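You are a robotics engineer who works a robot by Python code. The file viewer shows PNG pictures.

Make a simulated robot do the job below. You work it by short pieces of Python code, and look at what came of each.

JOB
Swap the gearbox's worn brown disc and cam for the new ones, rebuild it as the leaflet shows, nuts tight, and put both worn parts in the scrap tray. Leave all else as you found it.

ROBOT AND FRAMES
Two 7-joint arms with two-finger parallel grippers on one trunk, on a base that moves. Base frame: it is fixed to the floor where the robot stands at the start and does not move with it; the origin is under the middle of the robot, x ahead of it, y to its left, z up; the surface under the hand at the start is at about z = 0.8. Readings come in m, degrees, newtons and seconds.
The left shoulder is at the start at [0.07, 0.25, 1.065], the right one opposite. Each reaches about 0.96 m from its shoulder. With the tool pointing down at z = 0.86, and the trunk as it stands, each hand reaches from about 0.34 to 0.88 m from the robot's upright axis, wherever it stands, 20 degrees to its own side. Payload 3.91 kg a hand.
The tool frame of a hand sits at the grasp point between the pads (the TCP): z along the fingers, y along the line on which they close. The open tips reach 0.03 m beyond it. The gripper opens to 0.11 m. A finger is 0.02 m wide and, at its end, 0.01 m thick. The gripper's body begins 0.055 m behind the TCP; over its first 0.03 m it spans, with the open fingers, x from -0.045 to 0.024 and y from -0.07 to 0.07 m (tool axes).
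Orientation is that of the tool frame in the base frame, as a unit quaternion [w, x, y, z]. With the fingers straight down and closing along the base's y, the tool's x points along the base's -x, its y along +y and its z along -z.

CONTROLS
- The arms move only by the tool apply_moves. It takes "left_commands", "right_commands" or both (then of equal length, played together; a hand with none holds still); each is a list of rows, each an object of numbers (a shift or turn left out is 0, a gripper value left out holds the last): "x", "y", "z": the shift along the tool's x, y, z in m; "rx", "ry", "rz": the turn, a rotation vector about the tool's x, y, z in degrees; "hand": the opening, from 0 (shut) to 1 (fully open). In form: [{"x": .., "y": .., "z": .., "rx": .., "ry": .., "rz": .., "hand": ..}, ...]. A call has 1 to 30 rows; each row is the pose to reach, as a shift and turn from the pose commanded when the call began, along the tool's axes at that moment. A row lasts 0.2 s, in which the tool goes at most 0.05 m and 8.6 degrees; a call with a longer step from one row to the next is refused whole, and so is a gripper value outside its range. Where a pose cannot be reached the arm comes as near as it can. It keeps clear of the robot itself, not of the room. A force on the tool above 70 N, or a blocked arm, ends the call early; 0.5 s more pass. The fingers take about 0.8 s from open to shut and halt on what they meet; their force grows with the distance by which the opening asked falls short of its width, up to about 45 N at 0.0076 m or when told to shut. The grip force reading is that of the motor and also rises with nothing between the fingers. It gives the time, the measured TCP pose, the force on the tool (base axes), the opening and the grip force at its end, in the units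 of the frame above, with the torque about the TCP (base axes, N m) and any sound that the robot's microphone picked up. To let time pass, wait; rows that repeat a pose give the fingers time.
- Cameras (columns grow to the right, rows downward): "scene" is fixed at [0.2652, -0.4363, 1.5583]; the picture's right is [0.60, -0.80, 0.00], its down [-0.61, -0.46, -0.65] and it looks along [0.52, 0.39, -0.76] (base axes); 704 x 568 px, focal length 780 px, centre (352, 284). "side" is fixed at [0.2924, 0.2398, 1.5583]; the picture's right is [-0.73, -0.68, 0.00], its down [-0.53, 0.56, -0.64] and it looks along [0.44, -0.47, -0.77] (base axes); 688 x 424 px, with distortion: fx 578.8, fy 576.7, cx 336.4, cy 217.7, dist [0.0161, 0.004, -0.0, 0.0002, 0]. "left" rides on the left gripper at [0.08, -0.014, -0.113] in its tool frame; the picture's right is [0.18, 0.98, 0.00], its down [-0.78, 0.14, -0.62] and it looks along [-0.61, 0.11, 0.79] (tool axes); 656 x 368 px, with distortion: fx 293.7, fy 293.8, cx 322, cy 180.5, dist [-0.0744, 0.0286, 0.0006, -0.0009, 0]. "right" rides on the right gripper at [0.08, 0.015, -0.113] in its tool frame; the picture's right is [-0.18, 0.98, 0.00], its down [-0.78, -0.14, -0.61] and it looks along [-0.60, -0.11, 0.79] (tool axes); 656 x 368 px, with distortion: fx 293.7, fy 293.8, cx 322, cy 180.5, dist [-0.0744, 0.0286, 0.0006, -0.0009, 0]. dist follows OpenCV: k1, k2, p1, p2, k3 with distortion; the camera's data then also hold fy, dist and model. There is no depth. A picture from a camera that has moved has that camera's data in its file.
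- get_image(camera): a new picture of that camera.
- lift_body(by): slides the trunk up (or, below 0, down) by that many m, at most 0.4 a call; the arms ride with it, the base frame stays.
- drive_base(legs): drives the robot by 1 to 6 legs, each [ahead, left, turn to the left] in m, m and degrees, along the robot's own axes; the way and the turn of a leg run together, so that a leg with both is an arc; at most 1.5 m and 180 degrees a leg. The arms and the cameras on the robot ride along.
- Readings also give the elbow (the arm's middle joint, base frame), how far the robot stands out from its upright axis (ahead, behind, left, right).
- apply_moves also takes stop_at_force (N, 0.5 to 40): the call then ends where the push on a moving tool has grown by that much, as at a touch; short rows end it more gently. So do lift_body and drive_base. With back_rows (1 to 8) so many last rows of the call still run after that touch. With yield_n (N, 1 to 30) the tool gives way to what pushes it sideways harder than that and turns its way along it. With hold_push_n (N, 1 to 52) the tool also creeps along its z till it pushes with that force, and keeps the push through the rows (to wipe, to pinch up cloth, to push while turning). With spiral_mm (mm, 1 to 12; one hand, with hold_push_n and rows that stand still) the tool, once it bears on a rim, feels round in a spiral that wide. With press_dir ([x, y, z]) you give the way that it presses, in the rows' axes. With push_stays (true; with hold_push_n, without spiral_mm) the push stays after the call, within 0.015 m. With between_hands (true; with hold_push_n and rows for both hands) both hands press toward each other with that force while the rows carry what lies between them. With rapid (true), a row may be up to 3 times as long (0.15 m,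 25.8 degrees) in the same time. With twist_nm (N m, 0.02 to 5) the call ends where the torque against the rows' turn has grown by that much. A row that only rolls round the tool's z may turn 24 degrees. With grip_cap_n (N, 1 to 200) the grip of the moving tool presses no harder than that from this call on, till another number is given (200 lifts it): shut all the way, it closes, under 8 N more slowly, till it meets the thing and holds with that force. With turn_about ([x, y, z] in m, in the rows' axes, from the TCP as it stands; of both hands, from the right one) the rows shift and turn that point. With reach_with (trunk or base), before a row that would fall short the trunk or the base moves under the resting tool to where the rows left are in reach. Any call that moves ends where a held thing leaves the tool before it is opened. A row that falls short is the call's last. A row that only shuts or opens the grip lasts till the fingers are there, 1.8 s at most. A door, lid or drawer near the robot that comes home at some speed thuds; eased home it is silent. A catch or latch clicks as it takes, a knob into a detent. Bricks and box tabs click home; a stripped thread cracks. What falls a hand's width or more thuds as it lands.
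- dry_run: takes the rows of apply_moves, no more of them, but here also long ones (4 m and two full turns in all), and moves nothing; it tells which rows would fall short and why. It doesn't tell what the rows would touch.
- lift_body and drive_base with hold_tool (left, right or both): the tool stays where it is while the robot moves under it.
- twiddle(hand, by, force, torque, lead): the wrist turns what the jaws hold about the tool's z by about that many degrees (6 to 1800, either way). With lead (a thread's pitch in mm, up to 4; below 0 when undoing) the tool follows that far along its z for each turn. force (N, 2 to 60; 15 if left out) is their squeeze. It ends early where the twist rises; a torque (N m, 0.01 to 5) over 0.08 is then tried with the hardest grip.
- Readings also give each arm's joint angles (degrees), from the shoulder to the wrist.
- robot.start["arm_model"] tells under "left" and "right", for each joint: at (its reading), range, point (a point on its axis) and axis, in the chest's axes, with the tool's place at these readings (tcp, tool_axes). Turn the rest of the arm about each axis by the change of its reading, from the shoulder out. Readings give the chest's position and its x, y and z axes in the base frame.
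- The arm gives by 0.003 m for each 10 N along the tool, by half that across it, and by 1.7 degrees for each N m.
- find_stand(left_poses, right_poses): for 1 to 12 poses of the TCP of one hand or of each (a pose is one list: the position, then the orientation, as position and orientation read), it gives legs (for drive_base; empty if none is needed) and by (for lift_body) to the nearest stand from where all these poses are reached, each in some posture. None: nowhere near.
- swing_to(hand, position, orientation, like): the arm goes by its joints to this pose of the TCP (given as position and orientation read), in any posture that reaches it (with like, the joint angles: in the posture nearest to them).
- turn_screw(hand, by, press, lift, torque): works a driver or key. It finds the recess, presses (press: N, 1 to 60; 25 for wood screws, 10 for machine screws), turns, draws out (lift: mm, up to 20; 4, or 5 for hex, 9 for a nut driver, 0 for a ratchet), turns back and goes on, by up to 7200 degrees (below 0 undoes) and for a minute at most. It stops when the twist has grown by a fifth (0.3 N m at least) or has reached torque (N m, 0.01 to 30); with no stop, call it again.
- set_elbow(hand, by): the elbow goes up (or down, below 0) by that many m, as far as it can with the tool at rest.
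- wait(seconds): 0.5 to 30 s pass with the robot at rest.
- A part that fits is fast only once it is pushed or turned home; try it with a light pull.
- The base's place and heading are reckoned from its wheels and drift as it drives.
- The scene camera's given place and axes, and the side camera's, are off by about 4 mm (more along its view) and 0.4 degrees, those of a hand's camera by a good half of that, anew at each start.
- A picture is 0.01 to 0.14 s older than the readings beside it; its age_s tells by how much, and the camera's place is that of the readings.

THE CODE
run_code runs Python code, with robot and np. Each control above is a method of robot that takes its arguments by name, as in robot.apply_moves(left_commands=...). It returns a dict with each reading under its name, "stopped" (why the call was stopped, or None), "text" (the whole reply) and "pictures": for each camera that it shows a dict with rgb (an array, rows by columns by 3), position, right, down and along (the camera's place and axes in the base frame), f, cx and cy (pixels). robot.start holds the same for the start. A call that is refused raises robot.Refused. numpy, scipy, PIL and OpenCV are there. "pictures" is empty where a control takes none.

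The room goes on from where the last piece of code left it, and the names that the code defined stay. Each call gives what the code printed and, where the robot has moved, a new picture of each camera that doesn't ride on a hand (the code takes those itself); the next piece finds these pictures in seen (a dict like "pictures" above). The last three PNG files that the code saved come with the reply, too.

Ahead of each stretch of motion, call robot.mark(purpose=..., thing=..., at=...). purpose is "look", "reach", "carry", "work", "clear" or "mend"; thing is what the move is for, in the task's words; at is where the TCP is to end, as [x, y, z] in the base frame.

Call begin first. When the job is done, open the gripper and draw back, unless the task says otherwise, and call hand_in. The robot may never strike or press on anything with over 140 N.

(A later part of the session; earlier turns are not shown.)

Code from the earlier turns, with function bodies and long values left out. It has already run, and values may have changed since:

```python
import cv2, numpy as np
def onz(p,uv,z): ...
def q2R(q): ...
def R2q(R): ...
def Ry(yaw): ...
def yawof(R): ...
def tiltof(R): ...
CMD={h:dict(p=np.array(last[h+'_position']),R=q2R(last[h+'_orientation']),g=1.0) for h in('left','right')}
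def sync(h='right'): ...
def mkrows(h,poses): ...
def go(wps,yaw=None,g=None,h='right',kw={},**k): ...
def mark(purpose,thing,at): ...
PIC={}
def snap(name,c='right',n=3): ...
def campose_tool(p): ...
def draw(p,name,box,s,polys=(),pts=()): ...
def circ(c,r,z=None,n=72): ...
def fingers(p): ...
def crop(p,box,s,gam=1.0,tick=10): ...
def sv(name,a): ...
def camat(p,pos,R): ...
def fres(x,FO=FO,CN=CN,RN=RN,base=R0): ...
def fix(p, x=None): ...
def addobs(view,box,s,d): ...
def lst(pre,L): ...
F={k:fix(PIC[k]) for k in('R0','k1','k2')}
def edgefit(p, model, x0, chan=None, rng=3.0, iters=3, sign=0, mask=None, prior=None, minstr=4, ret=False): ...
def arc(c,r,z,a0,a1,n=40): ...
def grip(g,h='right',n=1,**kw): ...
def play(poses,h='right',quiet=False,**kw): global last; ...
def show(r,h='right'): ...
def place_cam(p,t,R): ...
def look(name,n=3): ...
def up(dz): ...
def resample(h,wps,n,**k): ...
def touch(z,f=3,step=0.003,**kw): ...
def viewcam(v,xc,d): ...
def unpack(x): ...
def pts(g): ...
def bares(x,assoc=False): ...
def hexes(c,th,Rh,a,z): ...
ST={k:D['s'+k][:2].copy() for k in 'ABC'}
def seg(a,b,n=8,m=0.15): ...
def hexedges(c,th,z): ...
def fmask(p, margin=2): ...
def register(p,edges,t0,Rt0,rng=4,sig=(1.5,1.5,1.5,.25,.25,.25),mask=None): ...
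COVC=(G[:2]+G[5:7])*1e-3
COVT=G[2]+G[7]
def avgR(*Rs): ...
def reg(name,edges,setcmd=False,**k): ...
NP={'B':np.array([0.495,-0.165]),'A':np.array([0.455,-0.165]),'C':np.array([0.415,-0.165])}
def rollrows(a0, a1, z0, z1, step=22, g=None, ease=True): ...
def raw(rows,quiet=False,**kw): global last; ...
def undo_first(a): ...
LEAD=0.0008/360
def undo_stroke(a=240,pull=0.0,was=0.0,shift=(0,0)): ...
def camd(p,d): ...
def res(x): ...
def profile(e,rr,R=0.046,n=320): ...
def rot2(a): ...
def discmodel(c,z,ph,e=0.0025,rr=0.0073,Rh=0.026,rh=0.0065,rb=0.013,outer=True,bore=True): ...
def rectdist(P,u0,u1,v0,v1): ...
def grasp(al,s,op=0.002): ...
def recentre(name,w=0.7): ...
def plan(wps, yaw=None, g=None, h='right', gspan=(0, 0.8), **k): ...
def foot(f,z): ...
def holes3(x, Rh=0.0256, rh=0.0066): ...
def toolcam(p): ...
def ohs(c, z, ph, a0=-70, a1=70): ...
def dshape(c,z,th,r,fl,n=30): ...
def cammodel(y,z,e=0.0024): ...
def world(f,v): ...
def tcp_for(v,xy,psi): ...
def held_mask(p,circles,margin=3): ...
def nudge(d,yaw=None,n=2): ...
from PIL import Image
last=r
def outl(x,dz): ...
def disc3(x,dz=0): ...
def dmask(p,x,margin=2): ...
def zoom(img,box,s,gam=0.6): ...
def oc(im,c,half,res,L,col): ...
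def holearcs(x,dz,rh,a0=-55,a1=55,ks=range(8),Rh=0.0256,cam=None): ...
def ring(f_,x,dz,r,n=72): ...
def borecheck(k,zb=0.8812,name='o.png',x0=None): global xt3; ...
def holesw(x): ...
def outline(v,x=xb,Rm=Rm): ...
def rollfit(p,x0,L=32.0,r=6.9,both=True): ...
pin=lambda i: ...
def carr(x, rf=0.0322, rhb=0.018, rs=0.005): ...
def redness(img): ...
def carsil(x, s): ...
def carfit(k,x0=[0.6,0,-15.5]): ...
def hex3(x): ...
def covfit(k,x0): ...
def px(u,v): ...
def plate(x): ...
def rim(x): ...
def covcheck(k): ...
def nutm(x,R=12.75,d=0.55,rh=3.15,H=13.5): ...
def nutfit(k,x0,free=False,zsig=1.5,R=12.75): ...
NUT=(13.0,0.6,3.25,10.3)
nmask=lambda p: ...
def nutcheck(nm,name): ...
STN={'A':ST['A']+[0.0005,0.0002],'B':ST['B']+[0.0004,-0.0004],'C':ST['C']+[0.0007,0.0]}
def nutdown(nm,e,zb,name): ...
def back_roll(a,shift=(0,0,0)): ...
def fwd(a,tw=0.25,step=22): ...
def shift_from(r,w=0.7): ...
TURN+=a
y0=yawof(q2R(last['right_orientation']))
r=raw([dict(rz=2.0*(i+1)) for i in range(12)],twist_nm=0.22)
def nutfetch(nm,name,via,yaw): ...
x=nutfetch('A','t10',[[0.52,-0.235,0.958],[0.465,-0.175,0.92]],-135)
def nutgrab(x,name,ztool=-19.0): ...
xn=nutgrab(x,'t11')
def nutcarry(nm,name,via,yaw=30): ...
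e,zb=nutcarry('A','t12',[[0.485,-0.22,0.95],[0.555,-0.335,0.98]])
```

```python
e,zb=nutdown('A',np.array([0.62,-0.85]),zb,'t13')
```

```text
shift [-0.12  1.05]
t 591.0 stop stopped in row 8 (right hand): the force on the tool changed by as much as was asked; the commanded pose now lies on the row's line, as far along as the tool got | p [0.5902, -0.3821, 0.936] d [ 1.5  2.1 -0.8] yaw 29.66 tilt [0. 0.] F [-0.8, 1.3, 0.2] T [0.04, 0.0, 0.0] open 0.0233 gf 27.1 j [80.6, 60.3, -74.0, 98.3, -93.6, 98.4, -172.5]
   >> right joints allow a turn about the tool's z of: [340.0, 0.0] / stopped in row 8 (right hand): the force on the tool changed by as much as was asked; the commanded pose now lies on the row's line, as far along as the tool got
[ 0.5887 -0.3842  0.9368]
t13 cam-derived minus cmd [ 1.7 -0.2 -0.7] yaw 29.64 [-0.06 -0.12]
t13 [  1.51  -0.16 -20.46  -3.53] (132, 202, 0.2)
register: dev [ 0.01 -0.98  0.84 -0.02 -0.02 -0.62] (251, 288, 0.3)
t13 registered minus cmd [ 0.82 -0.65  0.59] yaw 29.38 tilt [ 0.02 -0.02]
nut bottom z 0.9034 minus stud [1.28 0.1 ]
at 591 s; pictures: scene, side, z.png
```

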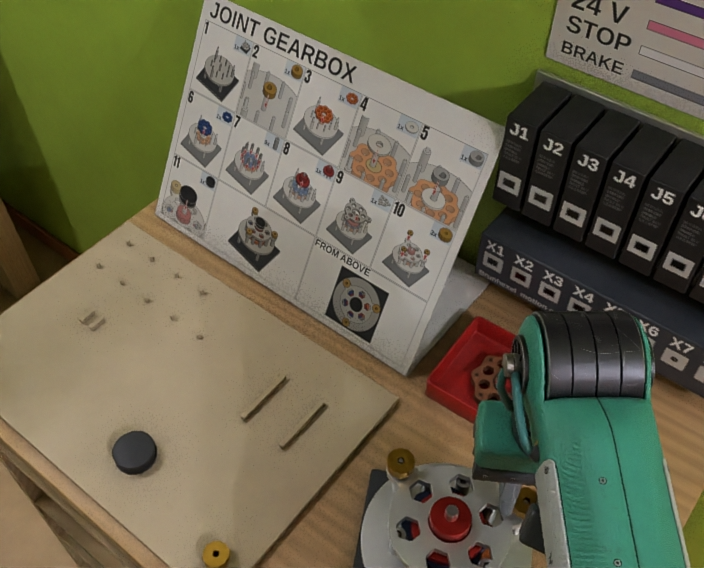

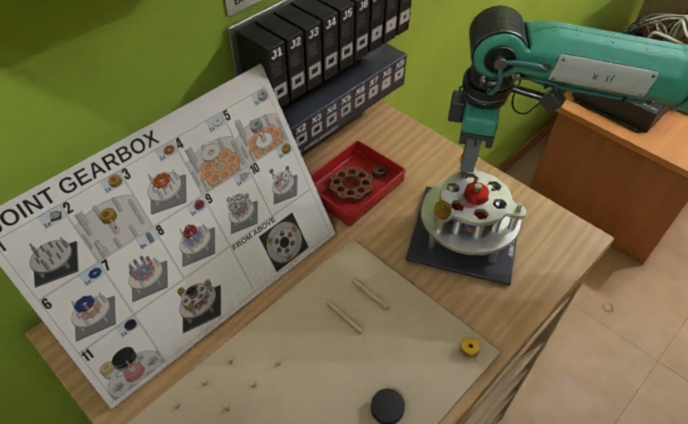

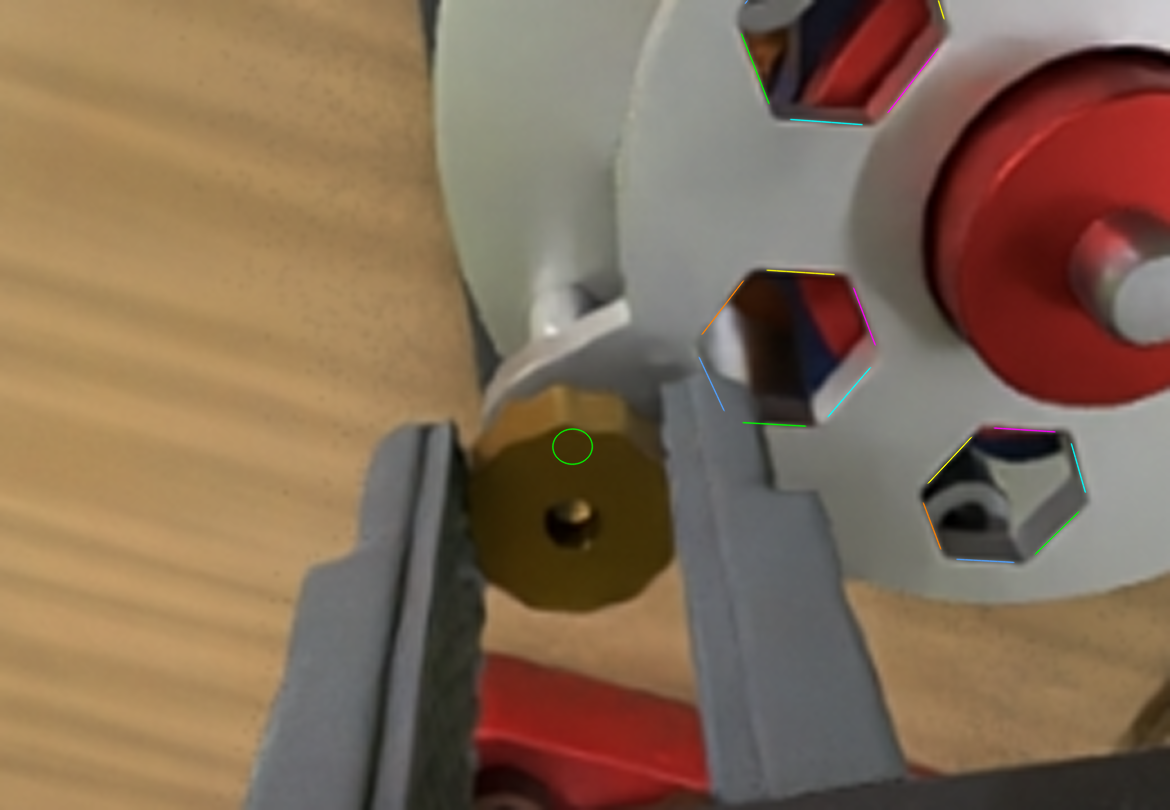

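```python
def first_stroke(a,v):
    # turn about the nut's own axis (v: its place in the upright tool frame)
    rows=rollrows(0,a,-0.0006,-(0.0009+a*LEAD))
    for q in rows:
        d=np.array(v)-rot2(-q['rz'])@np.array(v); q['x']=float(-d[0]); q['y']=float(d[1])
    r=raw(rows,twist_nm=0.25); return r
def run_down(nm,v,n=3):
    global TURN
    mark('work','thumb nut',[*STN[nm],0.9325])
    r=first_stroke(315,v); TURN=315
    if r['stopped']: return r
    ex=np.r_[rot2(yawof(CMD['right']['R']))@np.array(v),0]
    for i in range(n):
        rb=back_roll(315,shift_from(last)+(ex if i==0 else 0)); print('  regrip F',rb['right_force'],'open',rb['right_opening'],'gf',rb['right_grip_force'],rb['stopped'])
        if rb['stopped']: return rb
        r,a=fwd(315); TURN+=a
        if r['stopped']: break
    print('total',TURN); return r
r=run_down('A',(0.0011,-0.0001))
look('t14',4); e,zb=nutcheck('A','t14')
```

```text
t 594.7 stop None | p [0.5903, -0.382, 0.9356] d [1.  2.7 0.4] yaw 74.73 tilt [-0.09 -0.07] F [-1.0, 1.9, -0.3] T [0.05, -0.01, 0.0] open 0.0233 gf 26.5 j [76.5, 59.5, -68.1, 98.3, -95.5, 101.0, 142.2]
   >> right joints allow a turn about the tool's z of: [30.0, -310.0]
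  regrip F [-1.1, -2.4, 2.8] open 0.0235 gf 16.8 None
t 602.7 turned 315 F [-1.9, -3.7, -0.2] T [0.0, -0.07, 0.01] open 0.0235 stop None
  regrip F [1.4, -0.1, -0.4] open 0.0235 gf 17.4 None
t 611.1 turned 315 F [1.5, -0.9, -0.2] T [0.04, -0.01, 0.01] open 0.0236 stop None
  regrip F [1.1, 0.0, -0.7] open 0.0238 gf 17.7 None
t 619.5 turned 315 F [-0.2, 1.5, -0.1] T [0.15, 0.09, 0.05] open 0.0238 stop None
total 1260
t14 cam-derived minus cmd [2.2 1.5 0.8] yaw 74.43 [ 0.05 -0.17]
t14 [  0.25   0.01 -19.27  10.83] (116, 202, 0.2)
register: dev [-0.2  -0.9  -1.18  0.02  0.   -0.62] (132, 288, 0.21)
t14 registered minus cmd [ 0.53  0.01 -0.35] yaw 74.38 tilt [-0.    0.02]
nut bottom z 0.8998 minus stud [0.49 0.61]
at 619 s; pictures: scene, side, z.png
```

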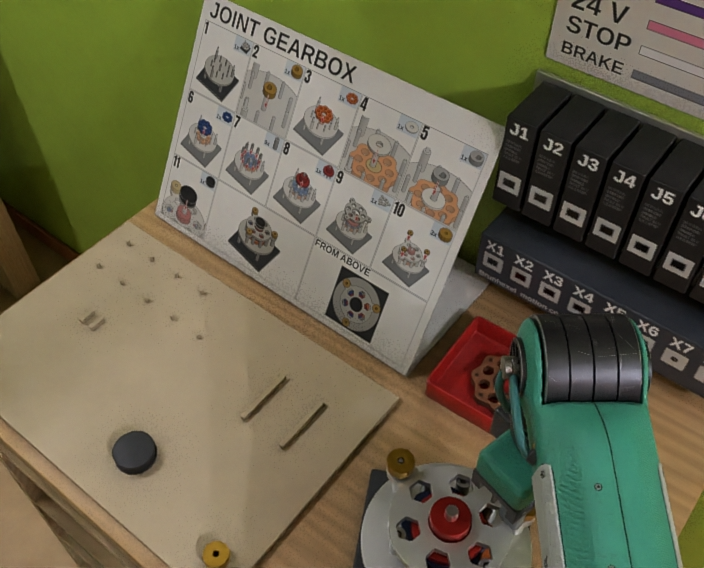

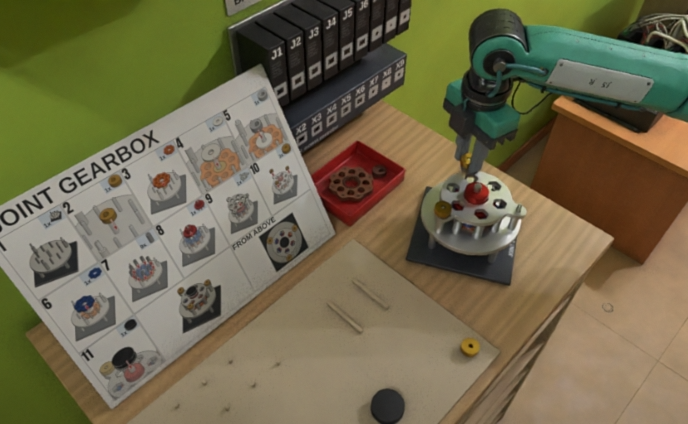

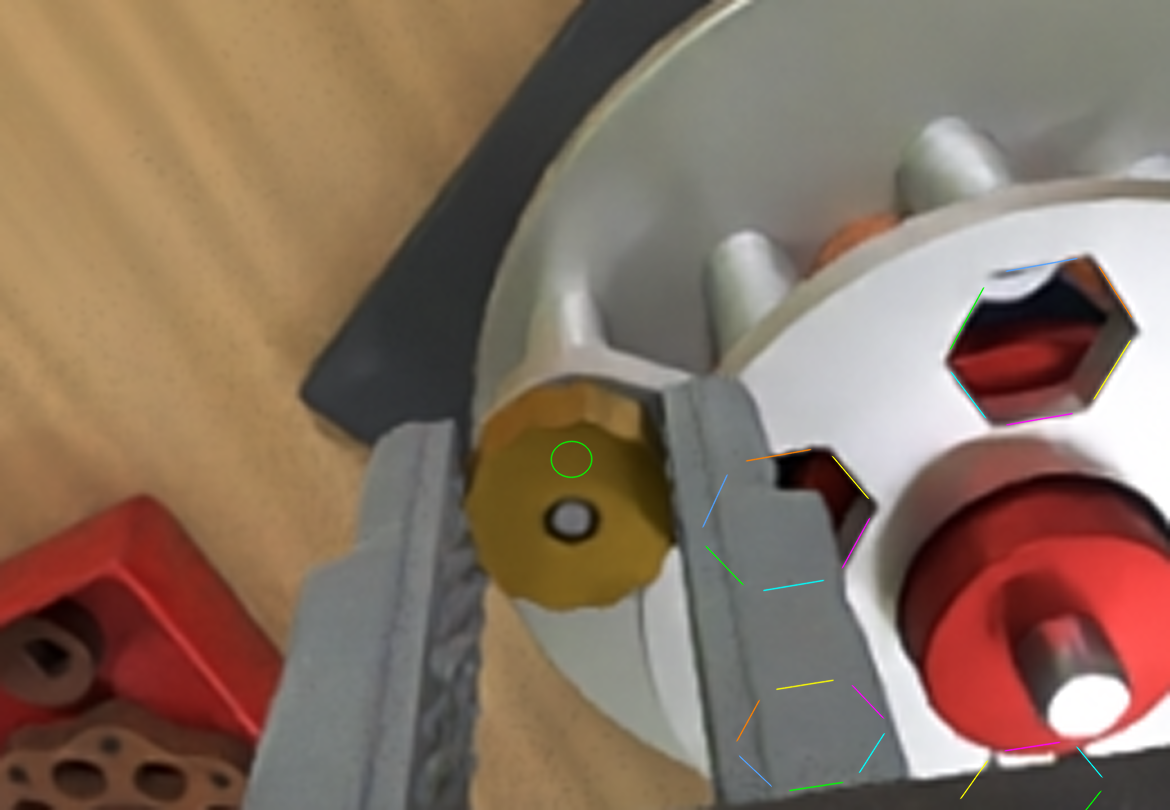

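```python
def back_roll(a,shift=(0,0,0),cap=20):
    d=CMD['right']['R'].T@np.array(shift,float); sh=dict(x=float(d[0]),y=float(d[1]),z=float(d[2]))
    back=rollrows(0,-a,0,0,step=23)
    for i,q in enumerate(back): q.update({k:v*min(1,(i+1)/3) for k,v in sh.items()})
    return raw([dict(hand=0.30)]+back+[dict(rz=-a,hand=0.0,**sh)],quiet=True,grip_cap_n=cap)
rb=back_roll(315,shift_from(last),cap=45); print('  regrip F',rb['right_force'],rb['right_ft_torque'],'open',rb['right_opening'],'gf',rb['right_grip_force'],'j',rb['right_joint angles'])
r,a=fwd(315,tw=0.3,step=13); TURN+=a
print('total',TURN); show(r)
look('t15',4); e,zb=nutcheck('A','t15')
```

```text
regrip F [-0.9, -2.5, 0.7] [-0.02, 0.0, 0.04] open 0.0231 gf 45.6 j [80.0, 60.2, -73.5, 98.5, -94.2, 98.2, -172.3]
t 630.2 turned 264 F [2.7, -1.1, 0.3] T [-0.01, -0.04, -0.17] open 0.0231 stop stopped in row 22 (right hand): the torque grew by the amount asked; the commanded pose is now the measured one
total 1523.5364588818031
t 630.2 stop stopped in row 22 (right hand): the torque grew by the amount asked; the commanded pose is now the measured one | p [0.5905, -0.3825, 0.9317] d [ 1.   1.3 -0.7] yaw 126.61 tilt [ 0. -0.] F [2.7, -1.1, 0.3] T [-0.01, -0.04, -0.17] open 0.0231 gf 45.0 j [76.1, 59.5, -68.2, 98.4, -95.9, 100.5, 90.5]
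   >> right joints allow a turn about the tool's z of: [80.0, -260.0] / stopped in row 22 (right hand): the torque grew by the amount asked; the commanded pose is now the measured one
t15 cam-derived minus cmd [ 1.1  0.8 -1.2] yaw 126.69 [ 0.01 -0.25]
t15 [  0.27   0.26 -19.38  -3.4 ] (122, 202, 0.18)
register: dev [ 0.56 -1.02  0.89  0.   -0.01 -0.02] (48, 288, 0.11)
t15 registered minus cmd [ 0.98 -0.61  0.54] yaw 126.44 tilt [0.01 0.  ]
nut bottom z 0.9000 minus stud [ 0.5  -0.05]
at 630 s; pictures: scene, side, z.png
```

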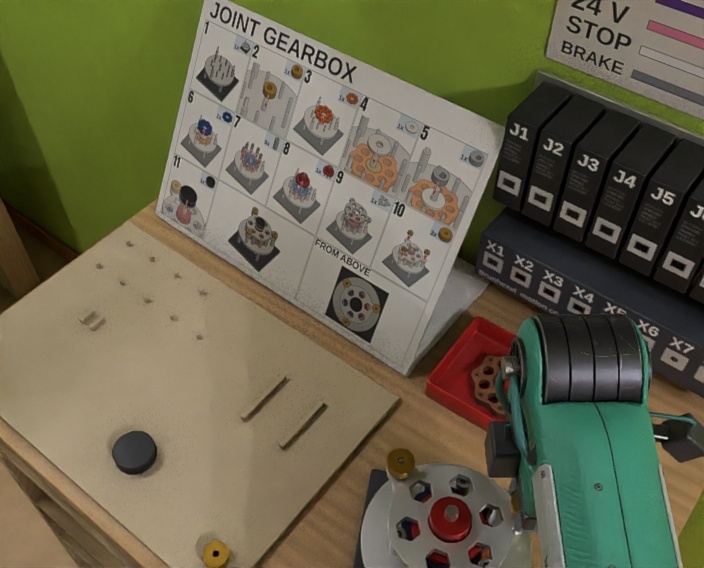

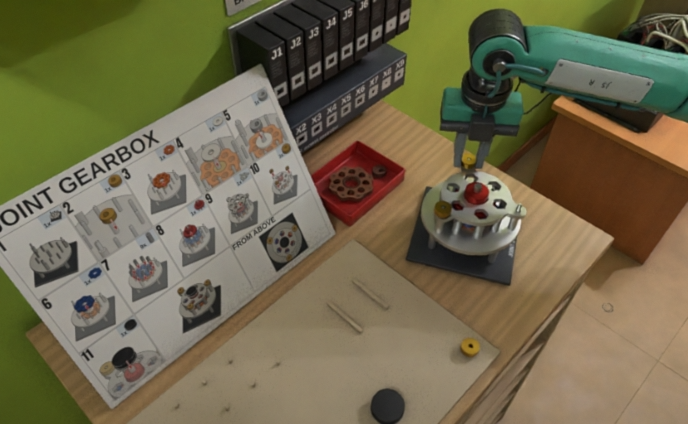

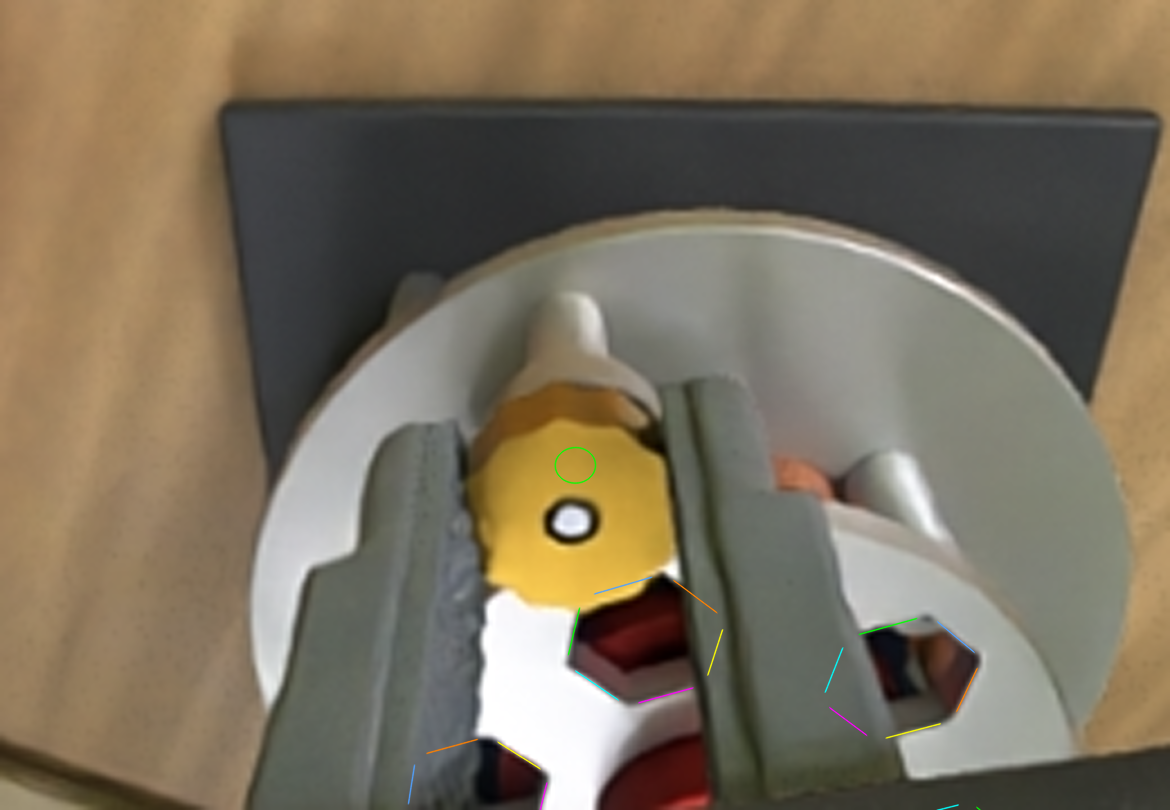

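```python
r=raw([dict(rz=v,x=0,y=0) for v in (3,7,11,15,18,20)],twist_nm=0.7)
look('t16',4); e,zb=nutcheck('A','t16')
```

```text
t 632.4 stop None | p [0.5905, -0.3824, 0.9317] d [ 1.   1.4 -0.7] yaw 108.14 tilt [-0.07 -0.09] F [-0.3, 0.9, 0.9] T [-0.02, 0.01, 0.37] open 0.0231 gf 44.3 j [75.4, 59.4, -67.4, 98.3, -96.1, 100.9, 108.8]
   >> right joints allow a turn about the tool's z of: [60.0, -280.0]
t16 cam-derived minus cmd [0.4 1.  1.2] yaw 108.12 [-0.05 -0.24]
t16 [ -0.12   0.26 -18.97  -3.15] (119, 202, 0.2)
register: dev [ 0.58 -0.97  0.08 -0.   -0.02  1.81] (93, 288, 0.11)
t16 registered minus cmd [ 0.78 -0.45  0.53] yaw 108.28 tilt [ 0.02 -0.  ]
nut bottom z 0.9004 minus stud [ 0.47 -0.15]
at 632 s; pictures: scene, side, z.png
```

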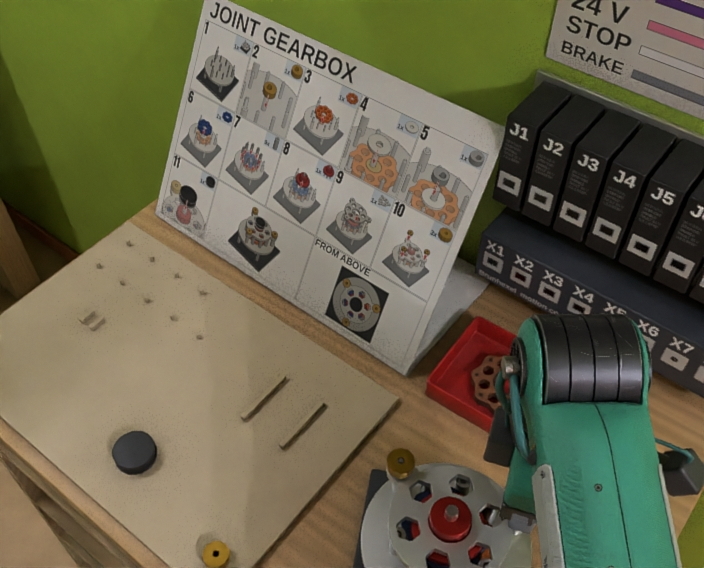

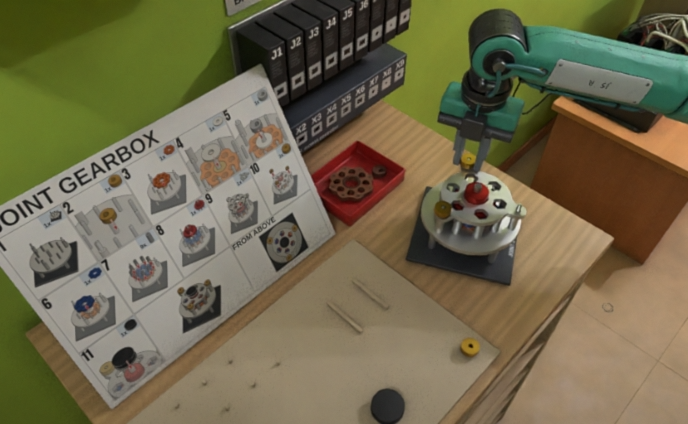

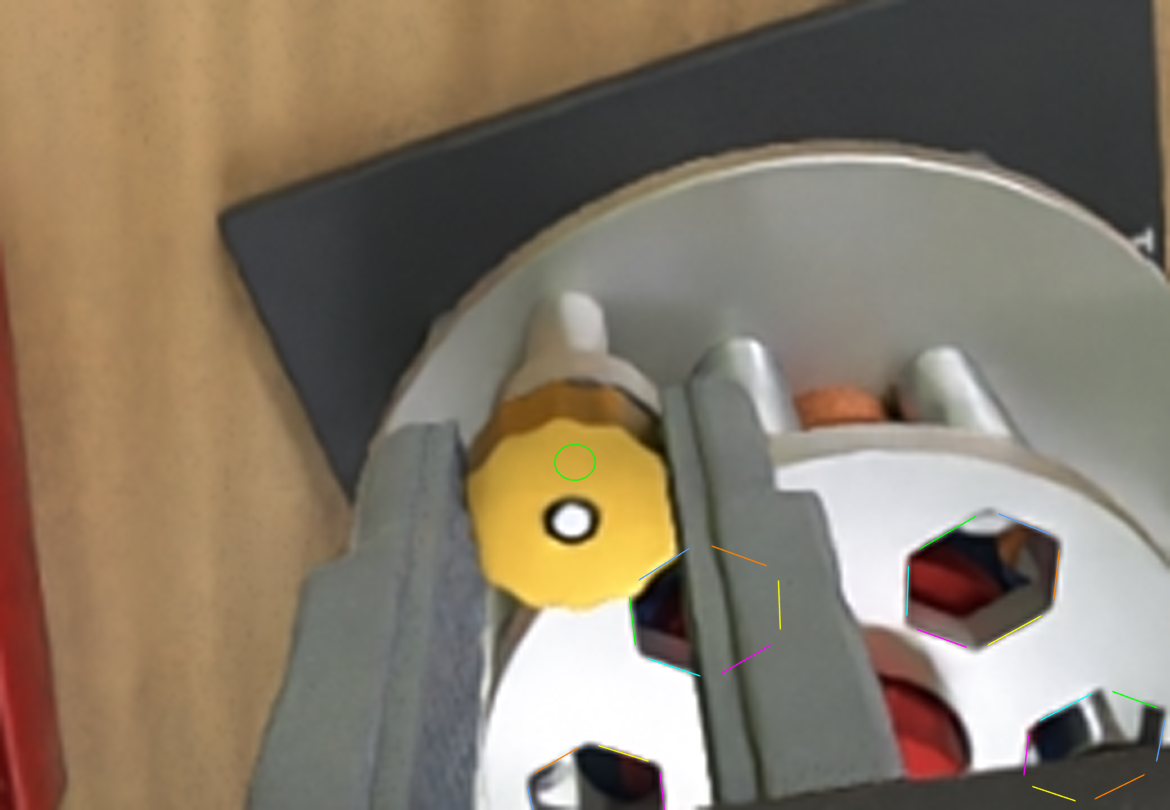

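```python
x=nutfetch('C','t17',[[0.555,-0.34,0.975],[0.44,-0.20,0.94]],-112)
draw(toolcam(PIC['t17']),'z.png',(240,40,420,200),5,nutm(x,*NUT)+foot(dict(tp=np.zeros(3),tR=Ry(0),open=PIC['t17']['open']),x[2]*1e-3))
```

```text
t 637.8 stop None | p [0.413, -0.1659, 0.8551] d [-2.   0.6 -2.9] yaw -111.19 tilt [ 0.06 -0.09] F [-0.3, 0.7, -0.5] T [0.03, 0.01, -0.02] open 0.036 gf 0.0 j [69.3, 46.7, -77.4, 131.4, -102.5, 97.3, 13.5]
   >> right joints allow a turn about the tool's z of: [160.0, -180.0]
t17 cam-derived minus cmd [-1.8  1.  -1.8] yaw -111.22 [ 0.07 -0.09]
t17 [ -3.61   1.07 -35.79  13.51] (192, 202, 0.21)
at 638 s; pictures: scene, side, z.png
```

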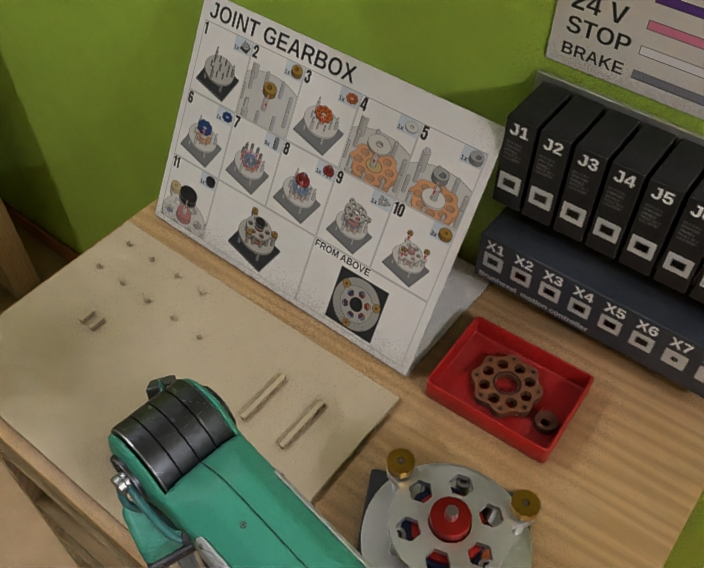

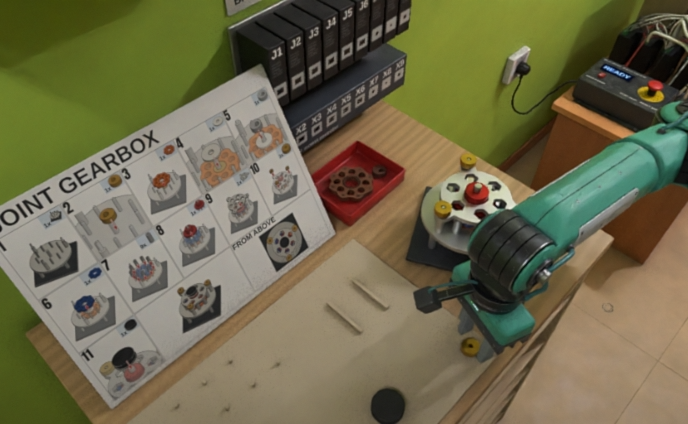

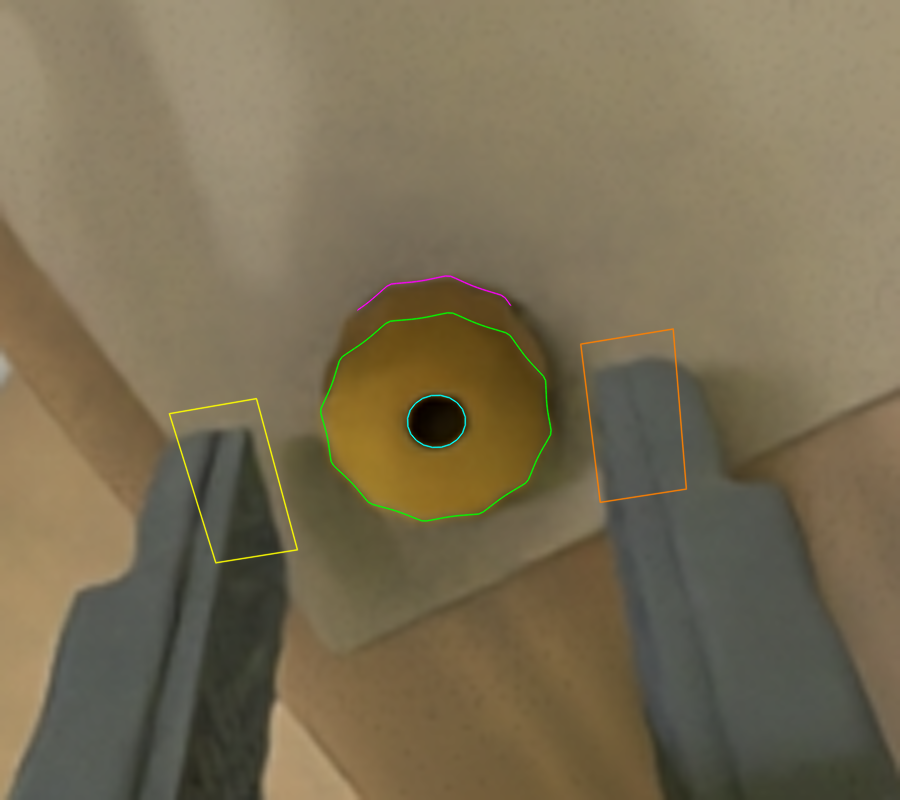

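```python
x[0]+=0.8   # the arm tends to overshoot toward the camera here
xn=nutgrab(x,'t18')
assert abs(xn[0])<2.5 and 0.022<last['right_opening']<0.026
e,zb=nutcarry('C','t19',[[0.43,-0.21,0.935],[0.468,-0.32,0.975]])
```

```text
target [ 0.417  -0.1643  0.8412]
t 639.6 stop None | p [0.4142, -0.164, 0.8401] d [-2.8  0.3 -1.1] yaw -111.28 tilt [-0.12 -0.22] F [0.0, 0.3, 0.7] T [-0.02, 0.01, 0.01] open 0.0246 gf 22.3 j [67.8, 46.5, -78.5, 130.5, -104.8, 96.2, 13.0]
   >> right joints allow a turn about the tool's z of: [160.0, -180.0]
t18 [ -2.1    0.09 -18.92  13.31] (140, 202, 0.22)
t 644.7 stop None | p [0.4809, -0.3556, 0.9495] d [-0.2  0.2 -0.5] yaw 30.49 tilt [-0.02 -0.36] F [0.0, -0.7, -1.1] T [-0.01, 0.01, 0.0] open 0.0243 gf 21.8 j [76.4, 69.3, -67.9, 119.5, -89.9, 100.7, -161.2]
   >> right joints allow a turn about the tool's z of: [330.0, -10.0]
t19 cam-derived minus cmd [ 0.1 -1.6 -0.2] yaw 30.46 [-0.12 -0.32]
t19 [ -1.99   0.04 -18.98  15.04] (136, 202, 0.2)
register: dev [0. 0. 0. 0. 0. 0.] (0, 288, nan)
t19 registered minus cmd [-0.31 -0.74  0.03] yaw 30.00 tilt [0. 0.]
nut bottom z 0.9175 minus stud [-0.09 -1.43]
at 645 s; pictures: scene, side, z.png
```

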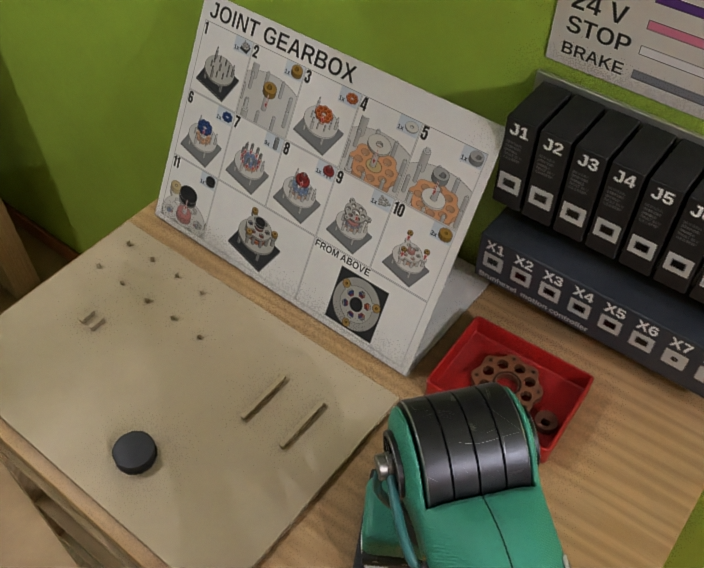

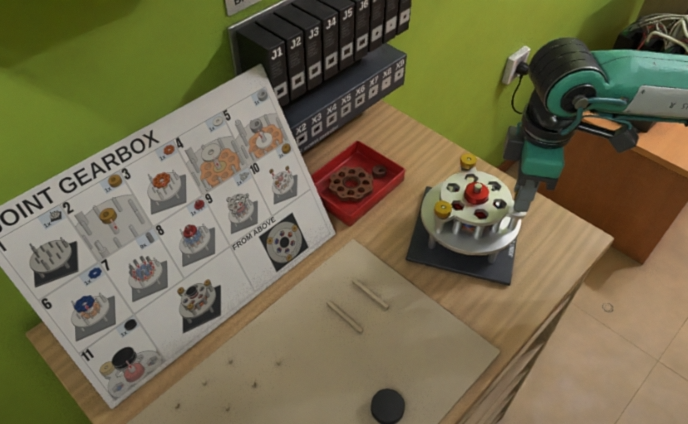

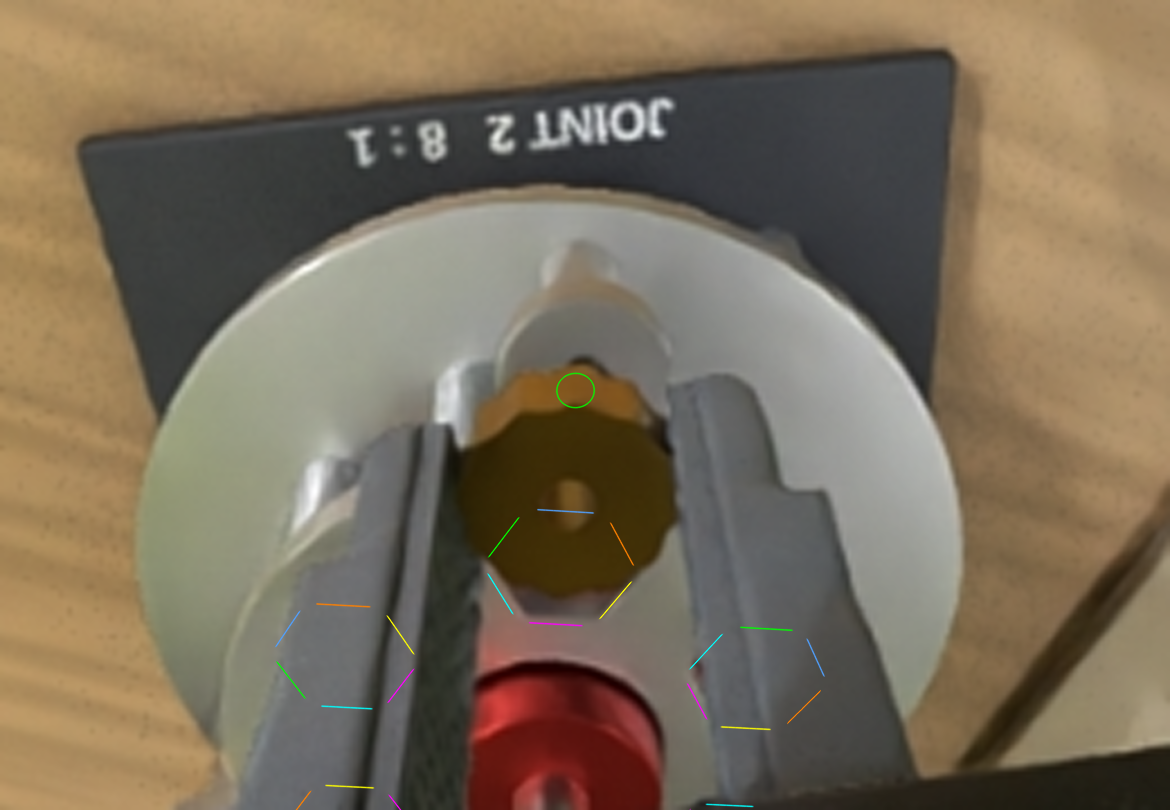

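```python
f16=F['v16']
def rim2(x): return [arc(x[:2]*1e-3,x[2]*1e-3,0.858,100,170,40),arc(x[:2]*1e-3,x[2]*1e-3,0.858,225,295,40)]
for k in ('v16','t3','t5','t12','t16'):
    f_=F[k]
    x,q=edgefit(f_,lambda x:[circ(x[:2]*1e-3,x[2]*1e-3,0.858,180)],[542.6,-338.4,77.5],rng=2.5,mask=lambda uv,f_=f_,k=k:fmask(PIC[k])(uv)*(np.linalg.norm(np.array([np.ravel(onz(f_,u,0.8999))[:2] for u in uv])-COVC,axis=1)>0.056),minstr=25); print(k,np.round(x,2),q)
fc=F['c1']; hc=COVC+rot2(COVT+120)@[0.06584,0]; print(hc)
# ear B in picture t3 gives the ear's radius
hb=COVC+rot2(COVT)@[0.06584,0]
xe,q=edgefit(F['t12'],lambda x:[arc(COVC+rot2(COVT+240)@[0.06584,0],x[0]*1e-3,0.8999,240,300,20)],[11.5],rng=3); print('ear r',xe,q)
xe,q=edgefit(F['t3'],lambda x:[arc(hb,x[0]*1e-3,0.8999,110,165,20)],[11.5],rng=3); print('ear r',xe,q)
p=PIC['t19']; nm_=held_mask(p,[circ((-0.002,0),0.0135,-0.0186),circ((-0.002,0),0.0135,-0.030)],margin=1)
ER=[arc((0.5427,-0.3384),0.0775,0.858,110,170,40),arc((0.5427,-0.3384),0.0775,0.858,250,310,40)]
f=reg('t19',ER,sig=(2,2,2,.1,.1,.15),rng=5,mask=nm_)
xe,q=edgefit(f,lambda x:[arc(x[:2]*1e-3,x[2]*1e-3,0.8999,125,275,40)],[*(hc*1e3),11.5],rng=3,mask=nm_); print('ear',xe,q,'minus hole',xe[:2]-hc*1e3)
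b=world(f,[-2.05e-3,0.05e-3,-0.0325]); print('nut',b,(b[:2]-ST['C'])*1e3)
draw(f,'z.png',(270,60,390,160),9,ER+[arc(xe[:2]*1e-3,xe[2]*1e-3,0.8999,125,275,40),circ(xe[:2]*1e-3,0.0035,0.8999),circ(STN['C'],0.0025,0.8999)])
```

```text
v16 [ 543.01 -338.24   77.56] (72, 181, 0.1)
t3 [ 543.43 -337.75   77.55] (29, 181, 0.06)
t5 [ 543.43 -337.87   77.44] (69, 181, 0.11)
t12 [ 543.49 -339.3    76.49] (26, 181, 0.12)
t16 [ 543.05 -339.06   76.87] (60, 181, 0.2)
[ 0.479  -0.3561]
ear r [11.8411] (16, 20, 0.59)
ear r [12.4253] (12, 20, 0.51)
register: dev [ 0.19 -0.88  0.98 -0.07 -0.05 -0.01] (80, 80, 0.2)
t19 registered minus cmd [-0.12 -1.63  1.01] yaw 29.99 tilt [ 0.05 -0.07]
ear [ 478.1973 -355.9576   11.3287] (40, 40, 0.12) minus hole [-0.7699  0.155 ]
nut [ 0.4792 -0.3585  0.9185] [ 0.0726 -2.3765]
at 645 s; pictures: z.png
```

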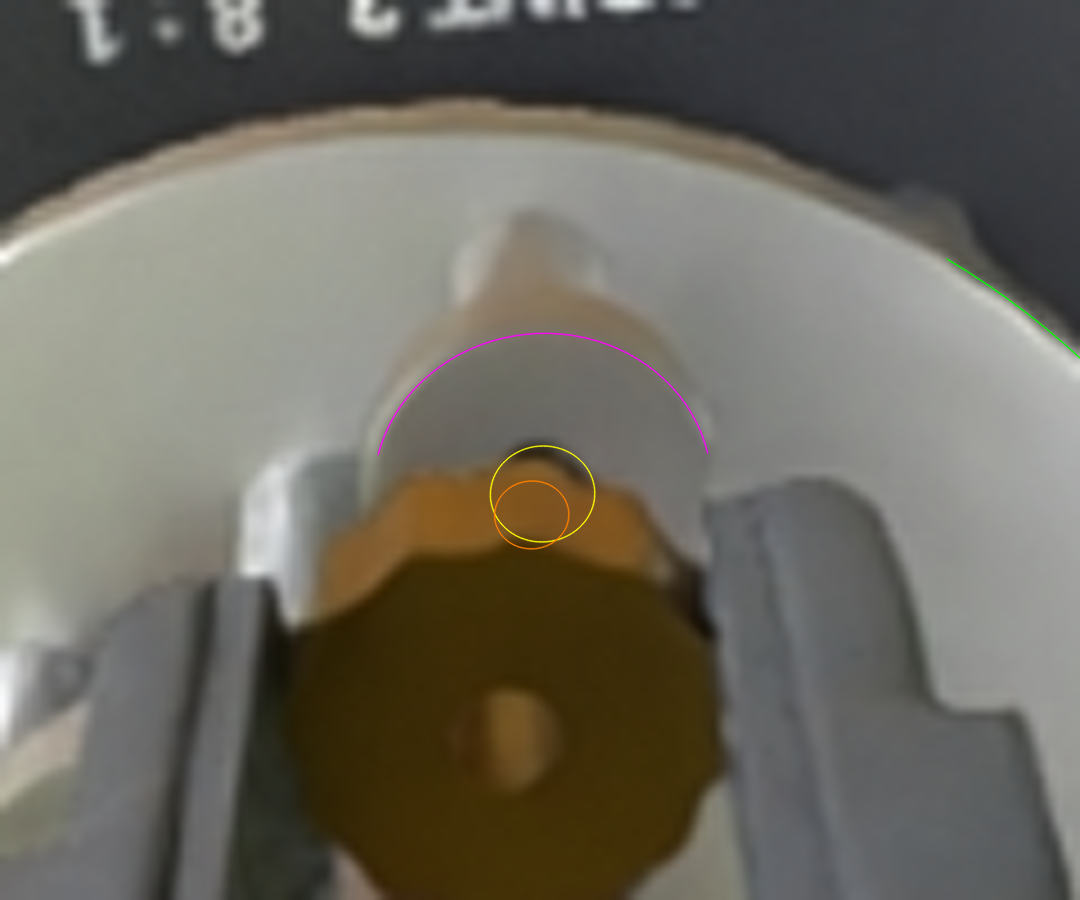

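```python
SCc=np.array([0.4791,-0.3561])
def checkC(k):
    f=look(k,4); p=PIC[k]; x=nutfit(k,xn[:3],zsig=0.2)
    nm_=held_mask(p,[circ(x[:2]*1e-3,0.0135,-0.0186),circ(x[:2]*1e-3,0.0135,-0.030)],margin=1)
    f=reg(k,ER,sig=(2,2,2,.1,.1,.15),rng=5,mask=nm_)
    b=world(f,np.r_[x[:2],x[2]-13.5]*1e-3); e=(b[:2]-SCc)*1e3; print('nut bottom %.4f'%b[2],np.round(e,2))
    draw(f,'z.png',(240,40,420,190),6,ER+[circ(SCc,0.0025,0.8999)]); return e,b[2],x
r=nudge([-0.0001,0.0023,-0.0025],n=3)
e,zb,x=checkC('t20')
if np.linalg.norm(e)<1.2:
    c=CMD['right']; P0=c['p'].copy(); d=-e*1e-3*0.8
    r=play([(np.r_[P0[:2]+d,z],c['R'],None) for z in np.linspace(P0[2],P0[2]-(zb-0.9005),8)[1:]],stop_at_force=3); print(CMD['right']['p'])
    e,zb,x=checkC('t21')
```

```text
t 645.8 stop None | p [0.4822, -0.3534, 0.9462] d [ 1.2  0.1 -1.3] yaw 30.49 tilt [-0.02 -0.36] F [0.5, 0.5, 0.1] T [-0.03, 0.0, 0.04] open 0.0243 gf 21.8 j [76.1, 69.0, -68.0, 119.6, -90.2, 100.4, -160.9]
   >> right joints allow a turn about the tool's z of: [330.0, -10.0]
t20 cam-derived minus cmd [ 1.4 -1.2  0.7] yaw 30.55 [-0.07 -0.47]
t20 [ -1.93   0.03 -19.    14.04] (139, 202, 0.29)
register: dev [-0.33 -0.93  0.54 -0.02 -0.01 -0.  ] (80, 80, 0.2)
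t20 registered minus cmd [ 0.25 -1.6   0.6 ] yaw 30.00 tilt [ 0.01 -0.02]
nut bottom 0.9156 [0.51 0.01]
t 647.7 stop stopped in row 7 (right hand): the force on the tool changed by as much as was asked; the commanded pose now lies on the row's line, as far along as the tool got | p [0.4816, -0.3536, 0.9358] d [ 1.  -0.1 -0.8] yaw 30.49 tilt [ 0.12 -0.44] F [1.9, -0.7, 0.2] T [0.0, 0.01, -0.01] open 0.0244 gf 26.4 j [74.9, 69.2, -68.5, 119.9, -91.4, 99.2, -161.0]
   >> right joints allow a turn about the tool's z of: [330.0, -10.0] / stopped in row 7 (right hand): the force on the tool changed by as much as was asked; the commanded pose now lies on the row's line, as far along as the tool got
[ 0.4806 -0.3535  0.9366]
t21 cam-derived minus cmd [ 0.9 -1.8 -0.8] yaw 30.49 [ 0.05 -0.45]
t21 [ -1.77  -0.05 -19.68  15.67] (141, 202, 0.21)
register: dev [ 0.12 -0.88  0.48 -0.04 -0.01 -0.01] (80, 80, 0.2)
t21 registered minus cmd [ 0.49 -1.79  0.23] yaw 29.99 tilt [ 0.01 -0.04]
nut bottom 0.9037 [ 0.52 -0.19]
at 648 s; pictures: scene, side, z.png
```

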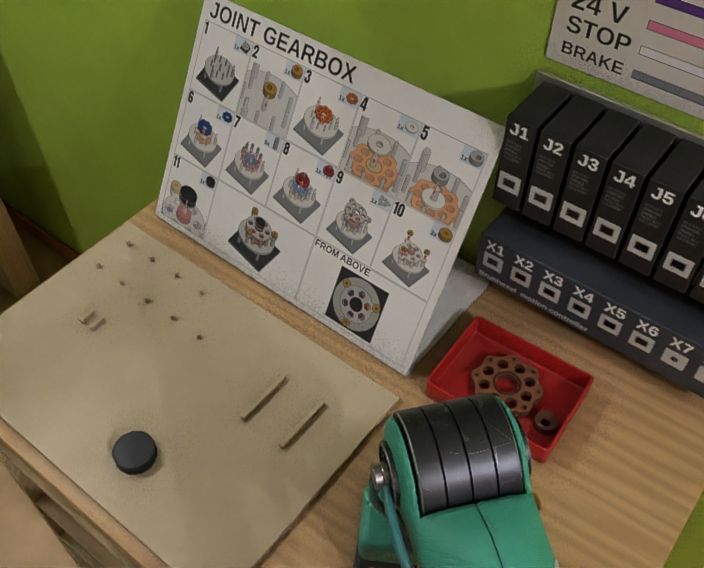

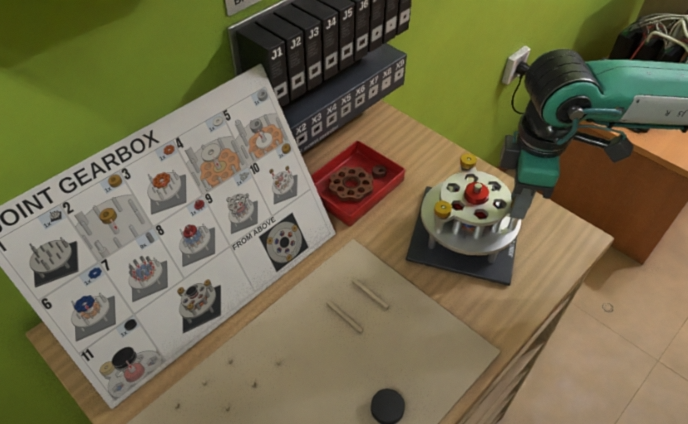

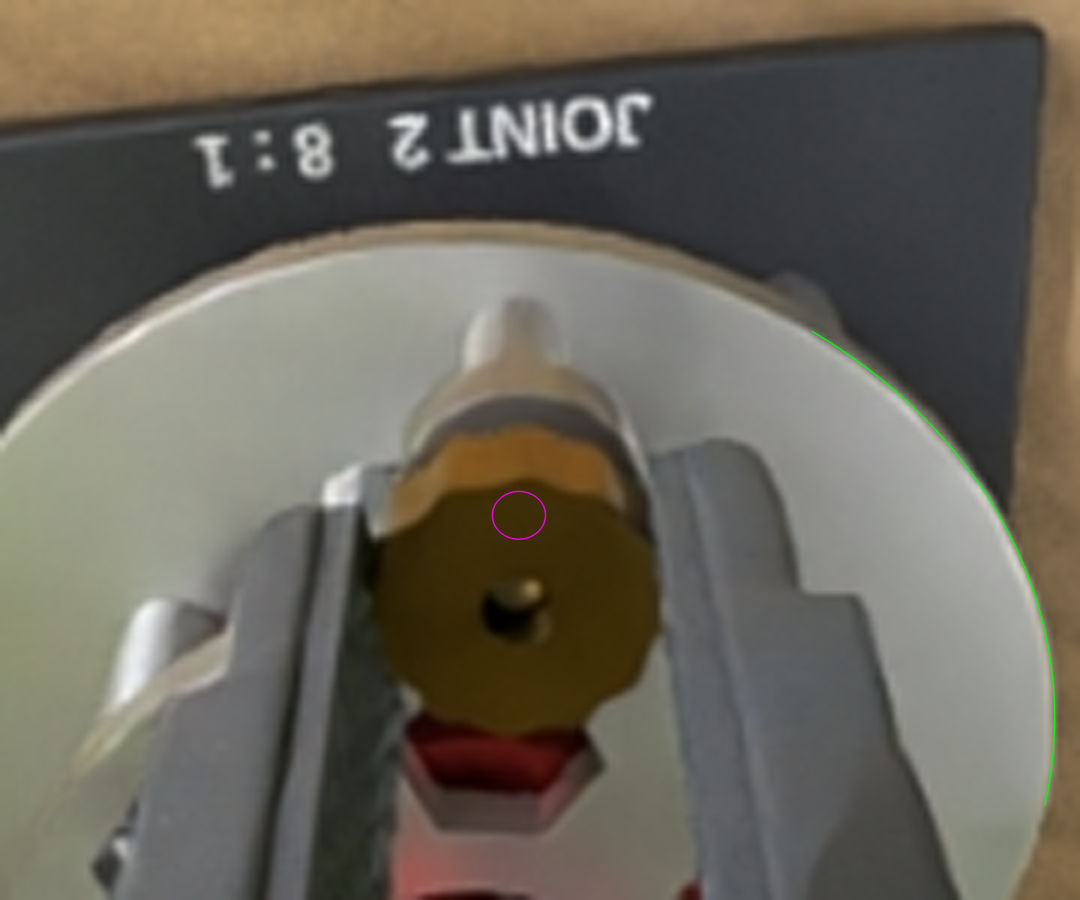

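```python
d=robot.dry_run(right_commands=rollrows(0,315,0,-0.001)); print(d['text'][:300])
assert 'every row is in reach' in d['text']
r=run_down('C',(-0.0019,0.0))
f=look('t22',4); x=nutfit('t22',[0,0,-19.3])
Image.fromarray(zoom(PIC['t22']['rgb'],(240,40,420,190),5,0.8)).save('z.png')
```

```text
every row is in reach
t 651.3 stop None | p [0.4811, -0.3528, 0.9358] d [ 1.6 -0.1  0.8] yaw 75.62 tilt [-0.11 -0.23] F [1.3, 0.8, 3.1] T [-0.02, -0.07, 0.04] open 0.0233 gf 21.8 j [73.1, 69.1, -66.8, 119.8, -91.6, 99.5, 153.9]
   >> right joints allow a turn about the tool's z of: [10.0, -320.0]
  regrip F [1.4, -1.4, -0.2] open 0.0235 gf 17.6 None
t 659.9 turned 315 F [1.0, -0.4, -0.7] T [-0.02, -0.02, 0.04] open 0.0235 stop None
  regrip F [1.7, -0.8, 0.2] open 0.0233 gf 17.8 None
t 668.5 turned 315 F [1.4, -1.3, 0.0] T [0.0, -0.04, -0.04] open 0.0232 stop None
  regrip F [1.9, -1.3, 0.1] open 0.0237 gf 17.3 None
t 676.9 turned 315 F [-2.2, 0.9, 1.6] T [0.06, -0.03, -0.01] open 0.0237 stop None
total 1260
t22 cam-derived minus cmd [ 0.1  0.4 -0.3] yaw 75.67 [-0.23 -0.18]
t22 [ -1.58   0.28 -17.89  10.77] (125, 202, 0.3)
at 677 s; pictures: scene, side, z.png
```

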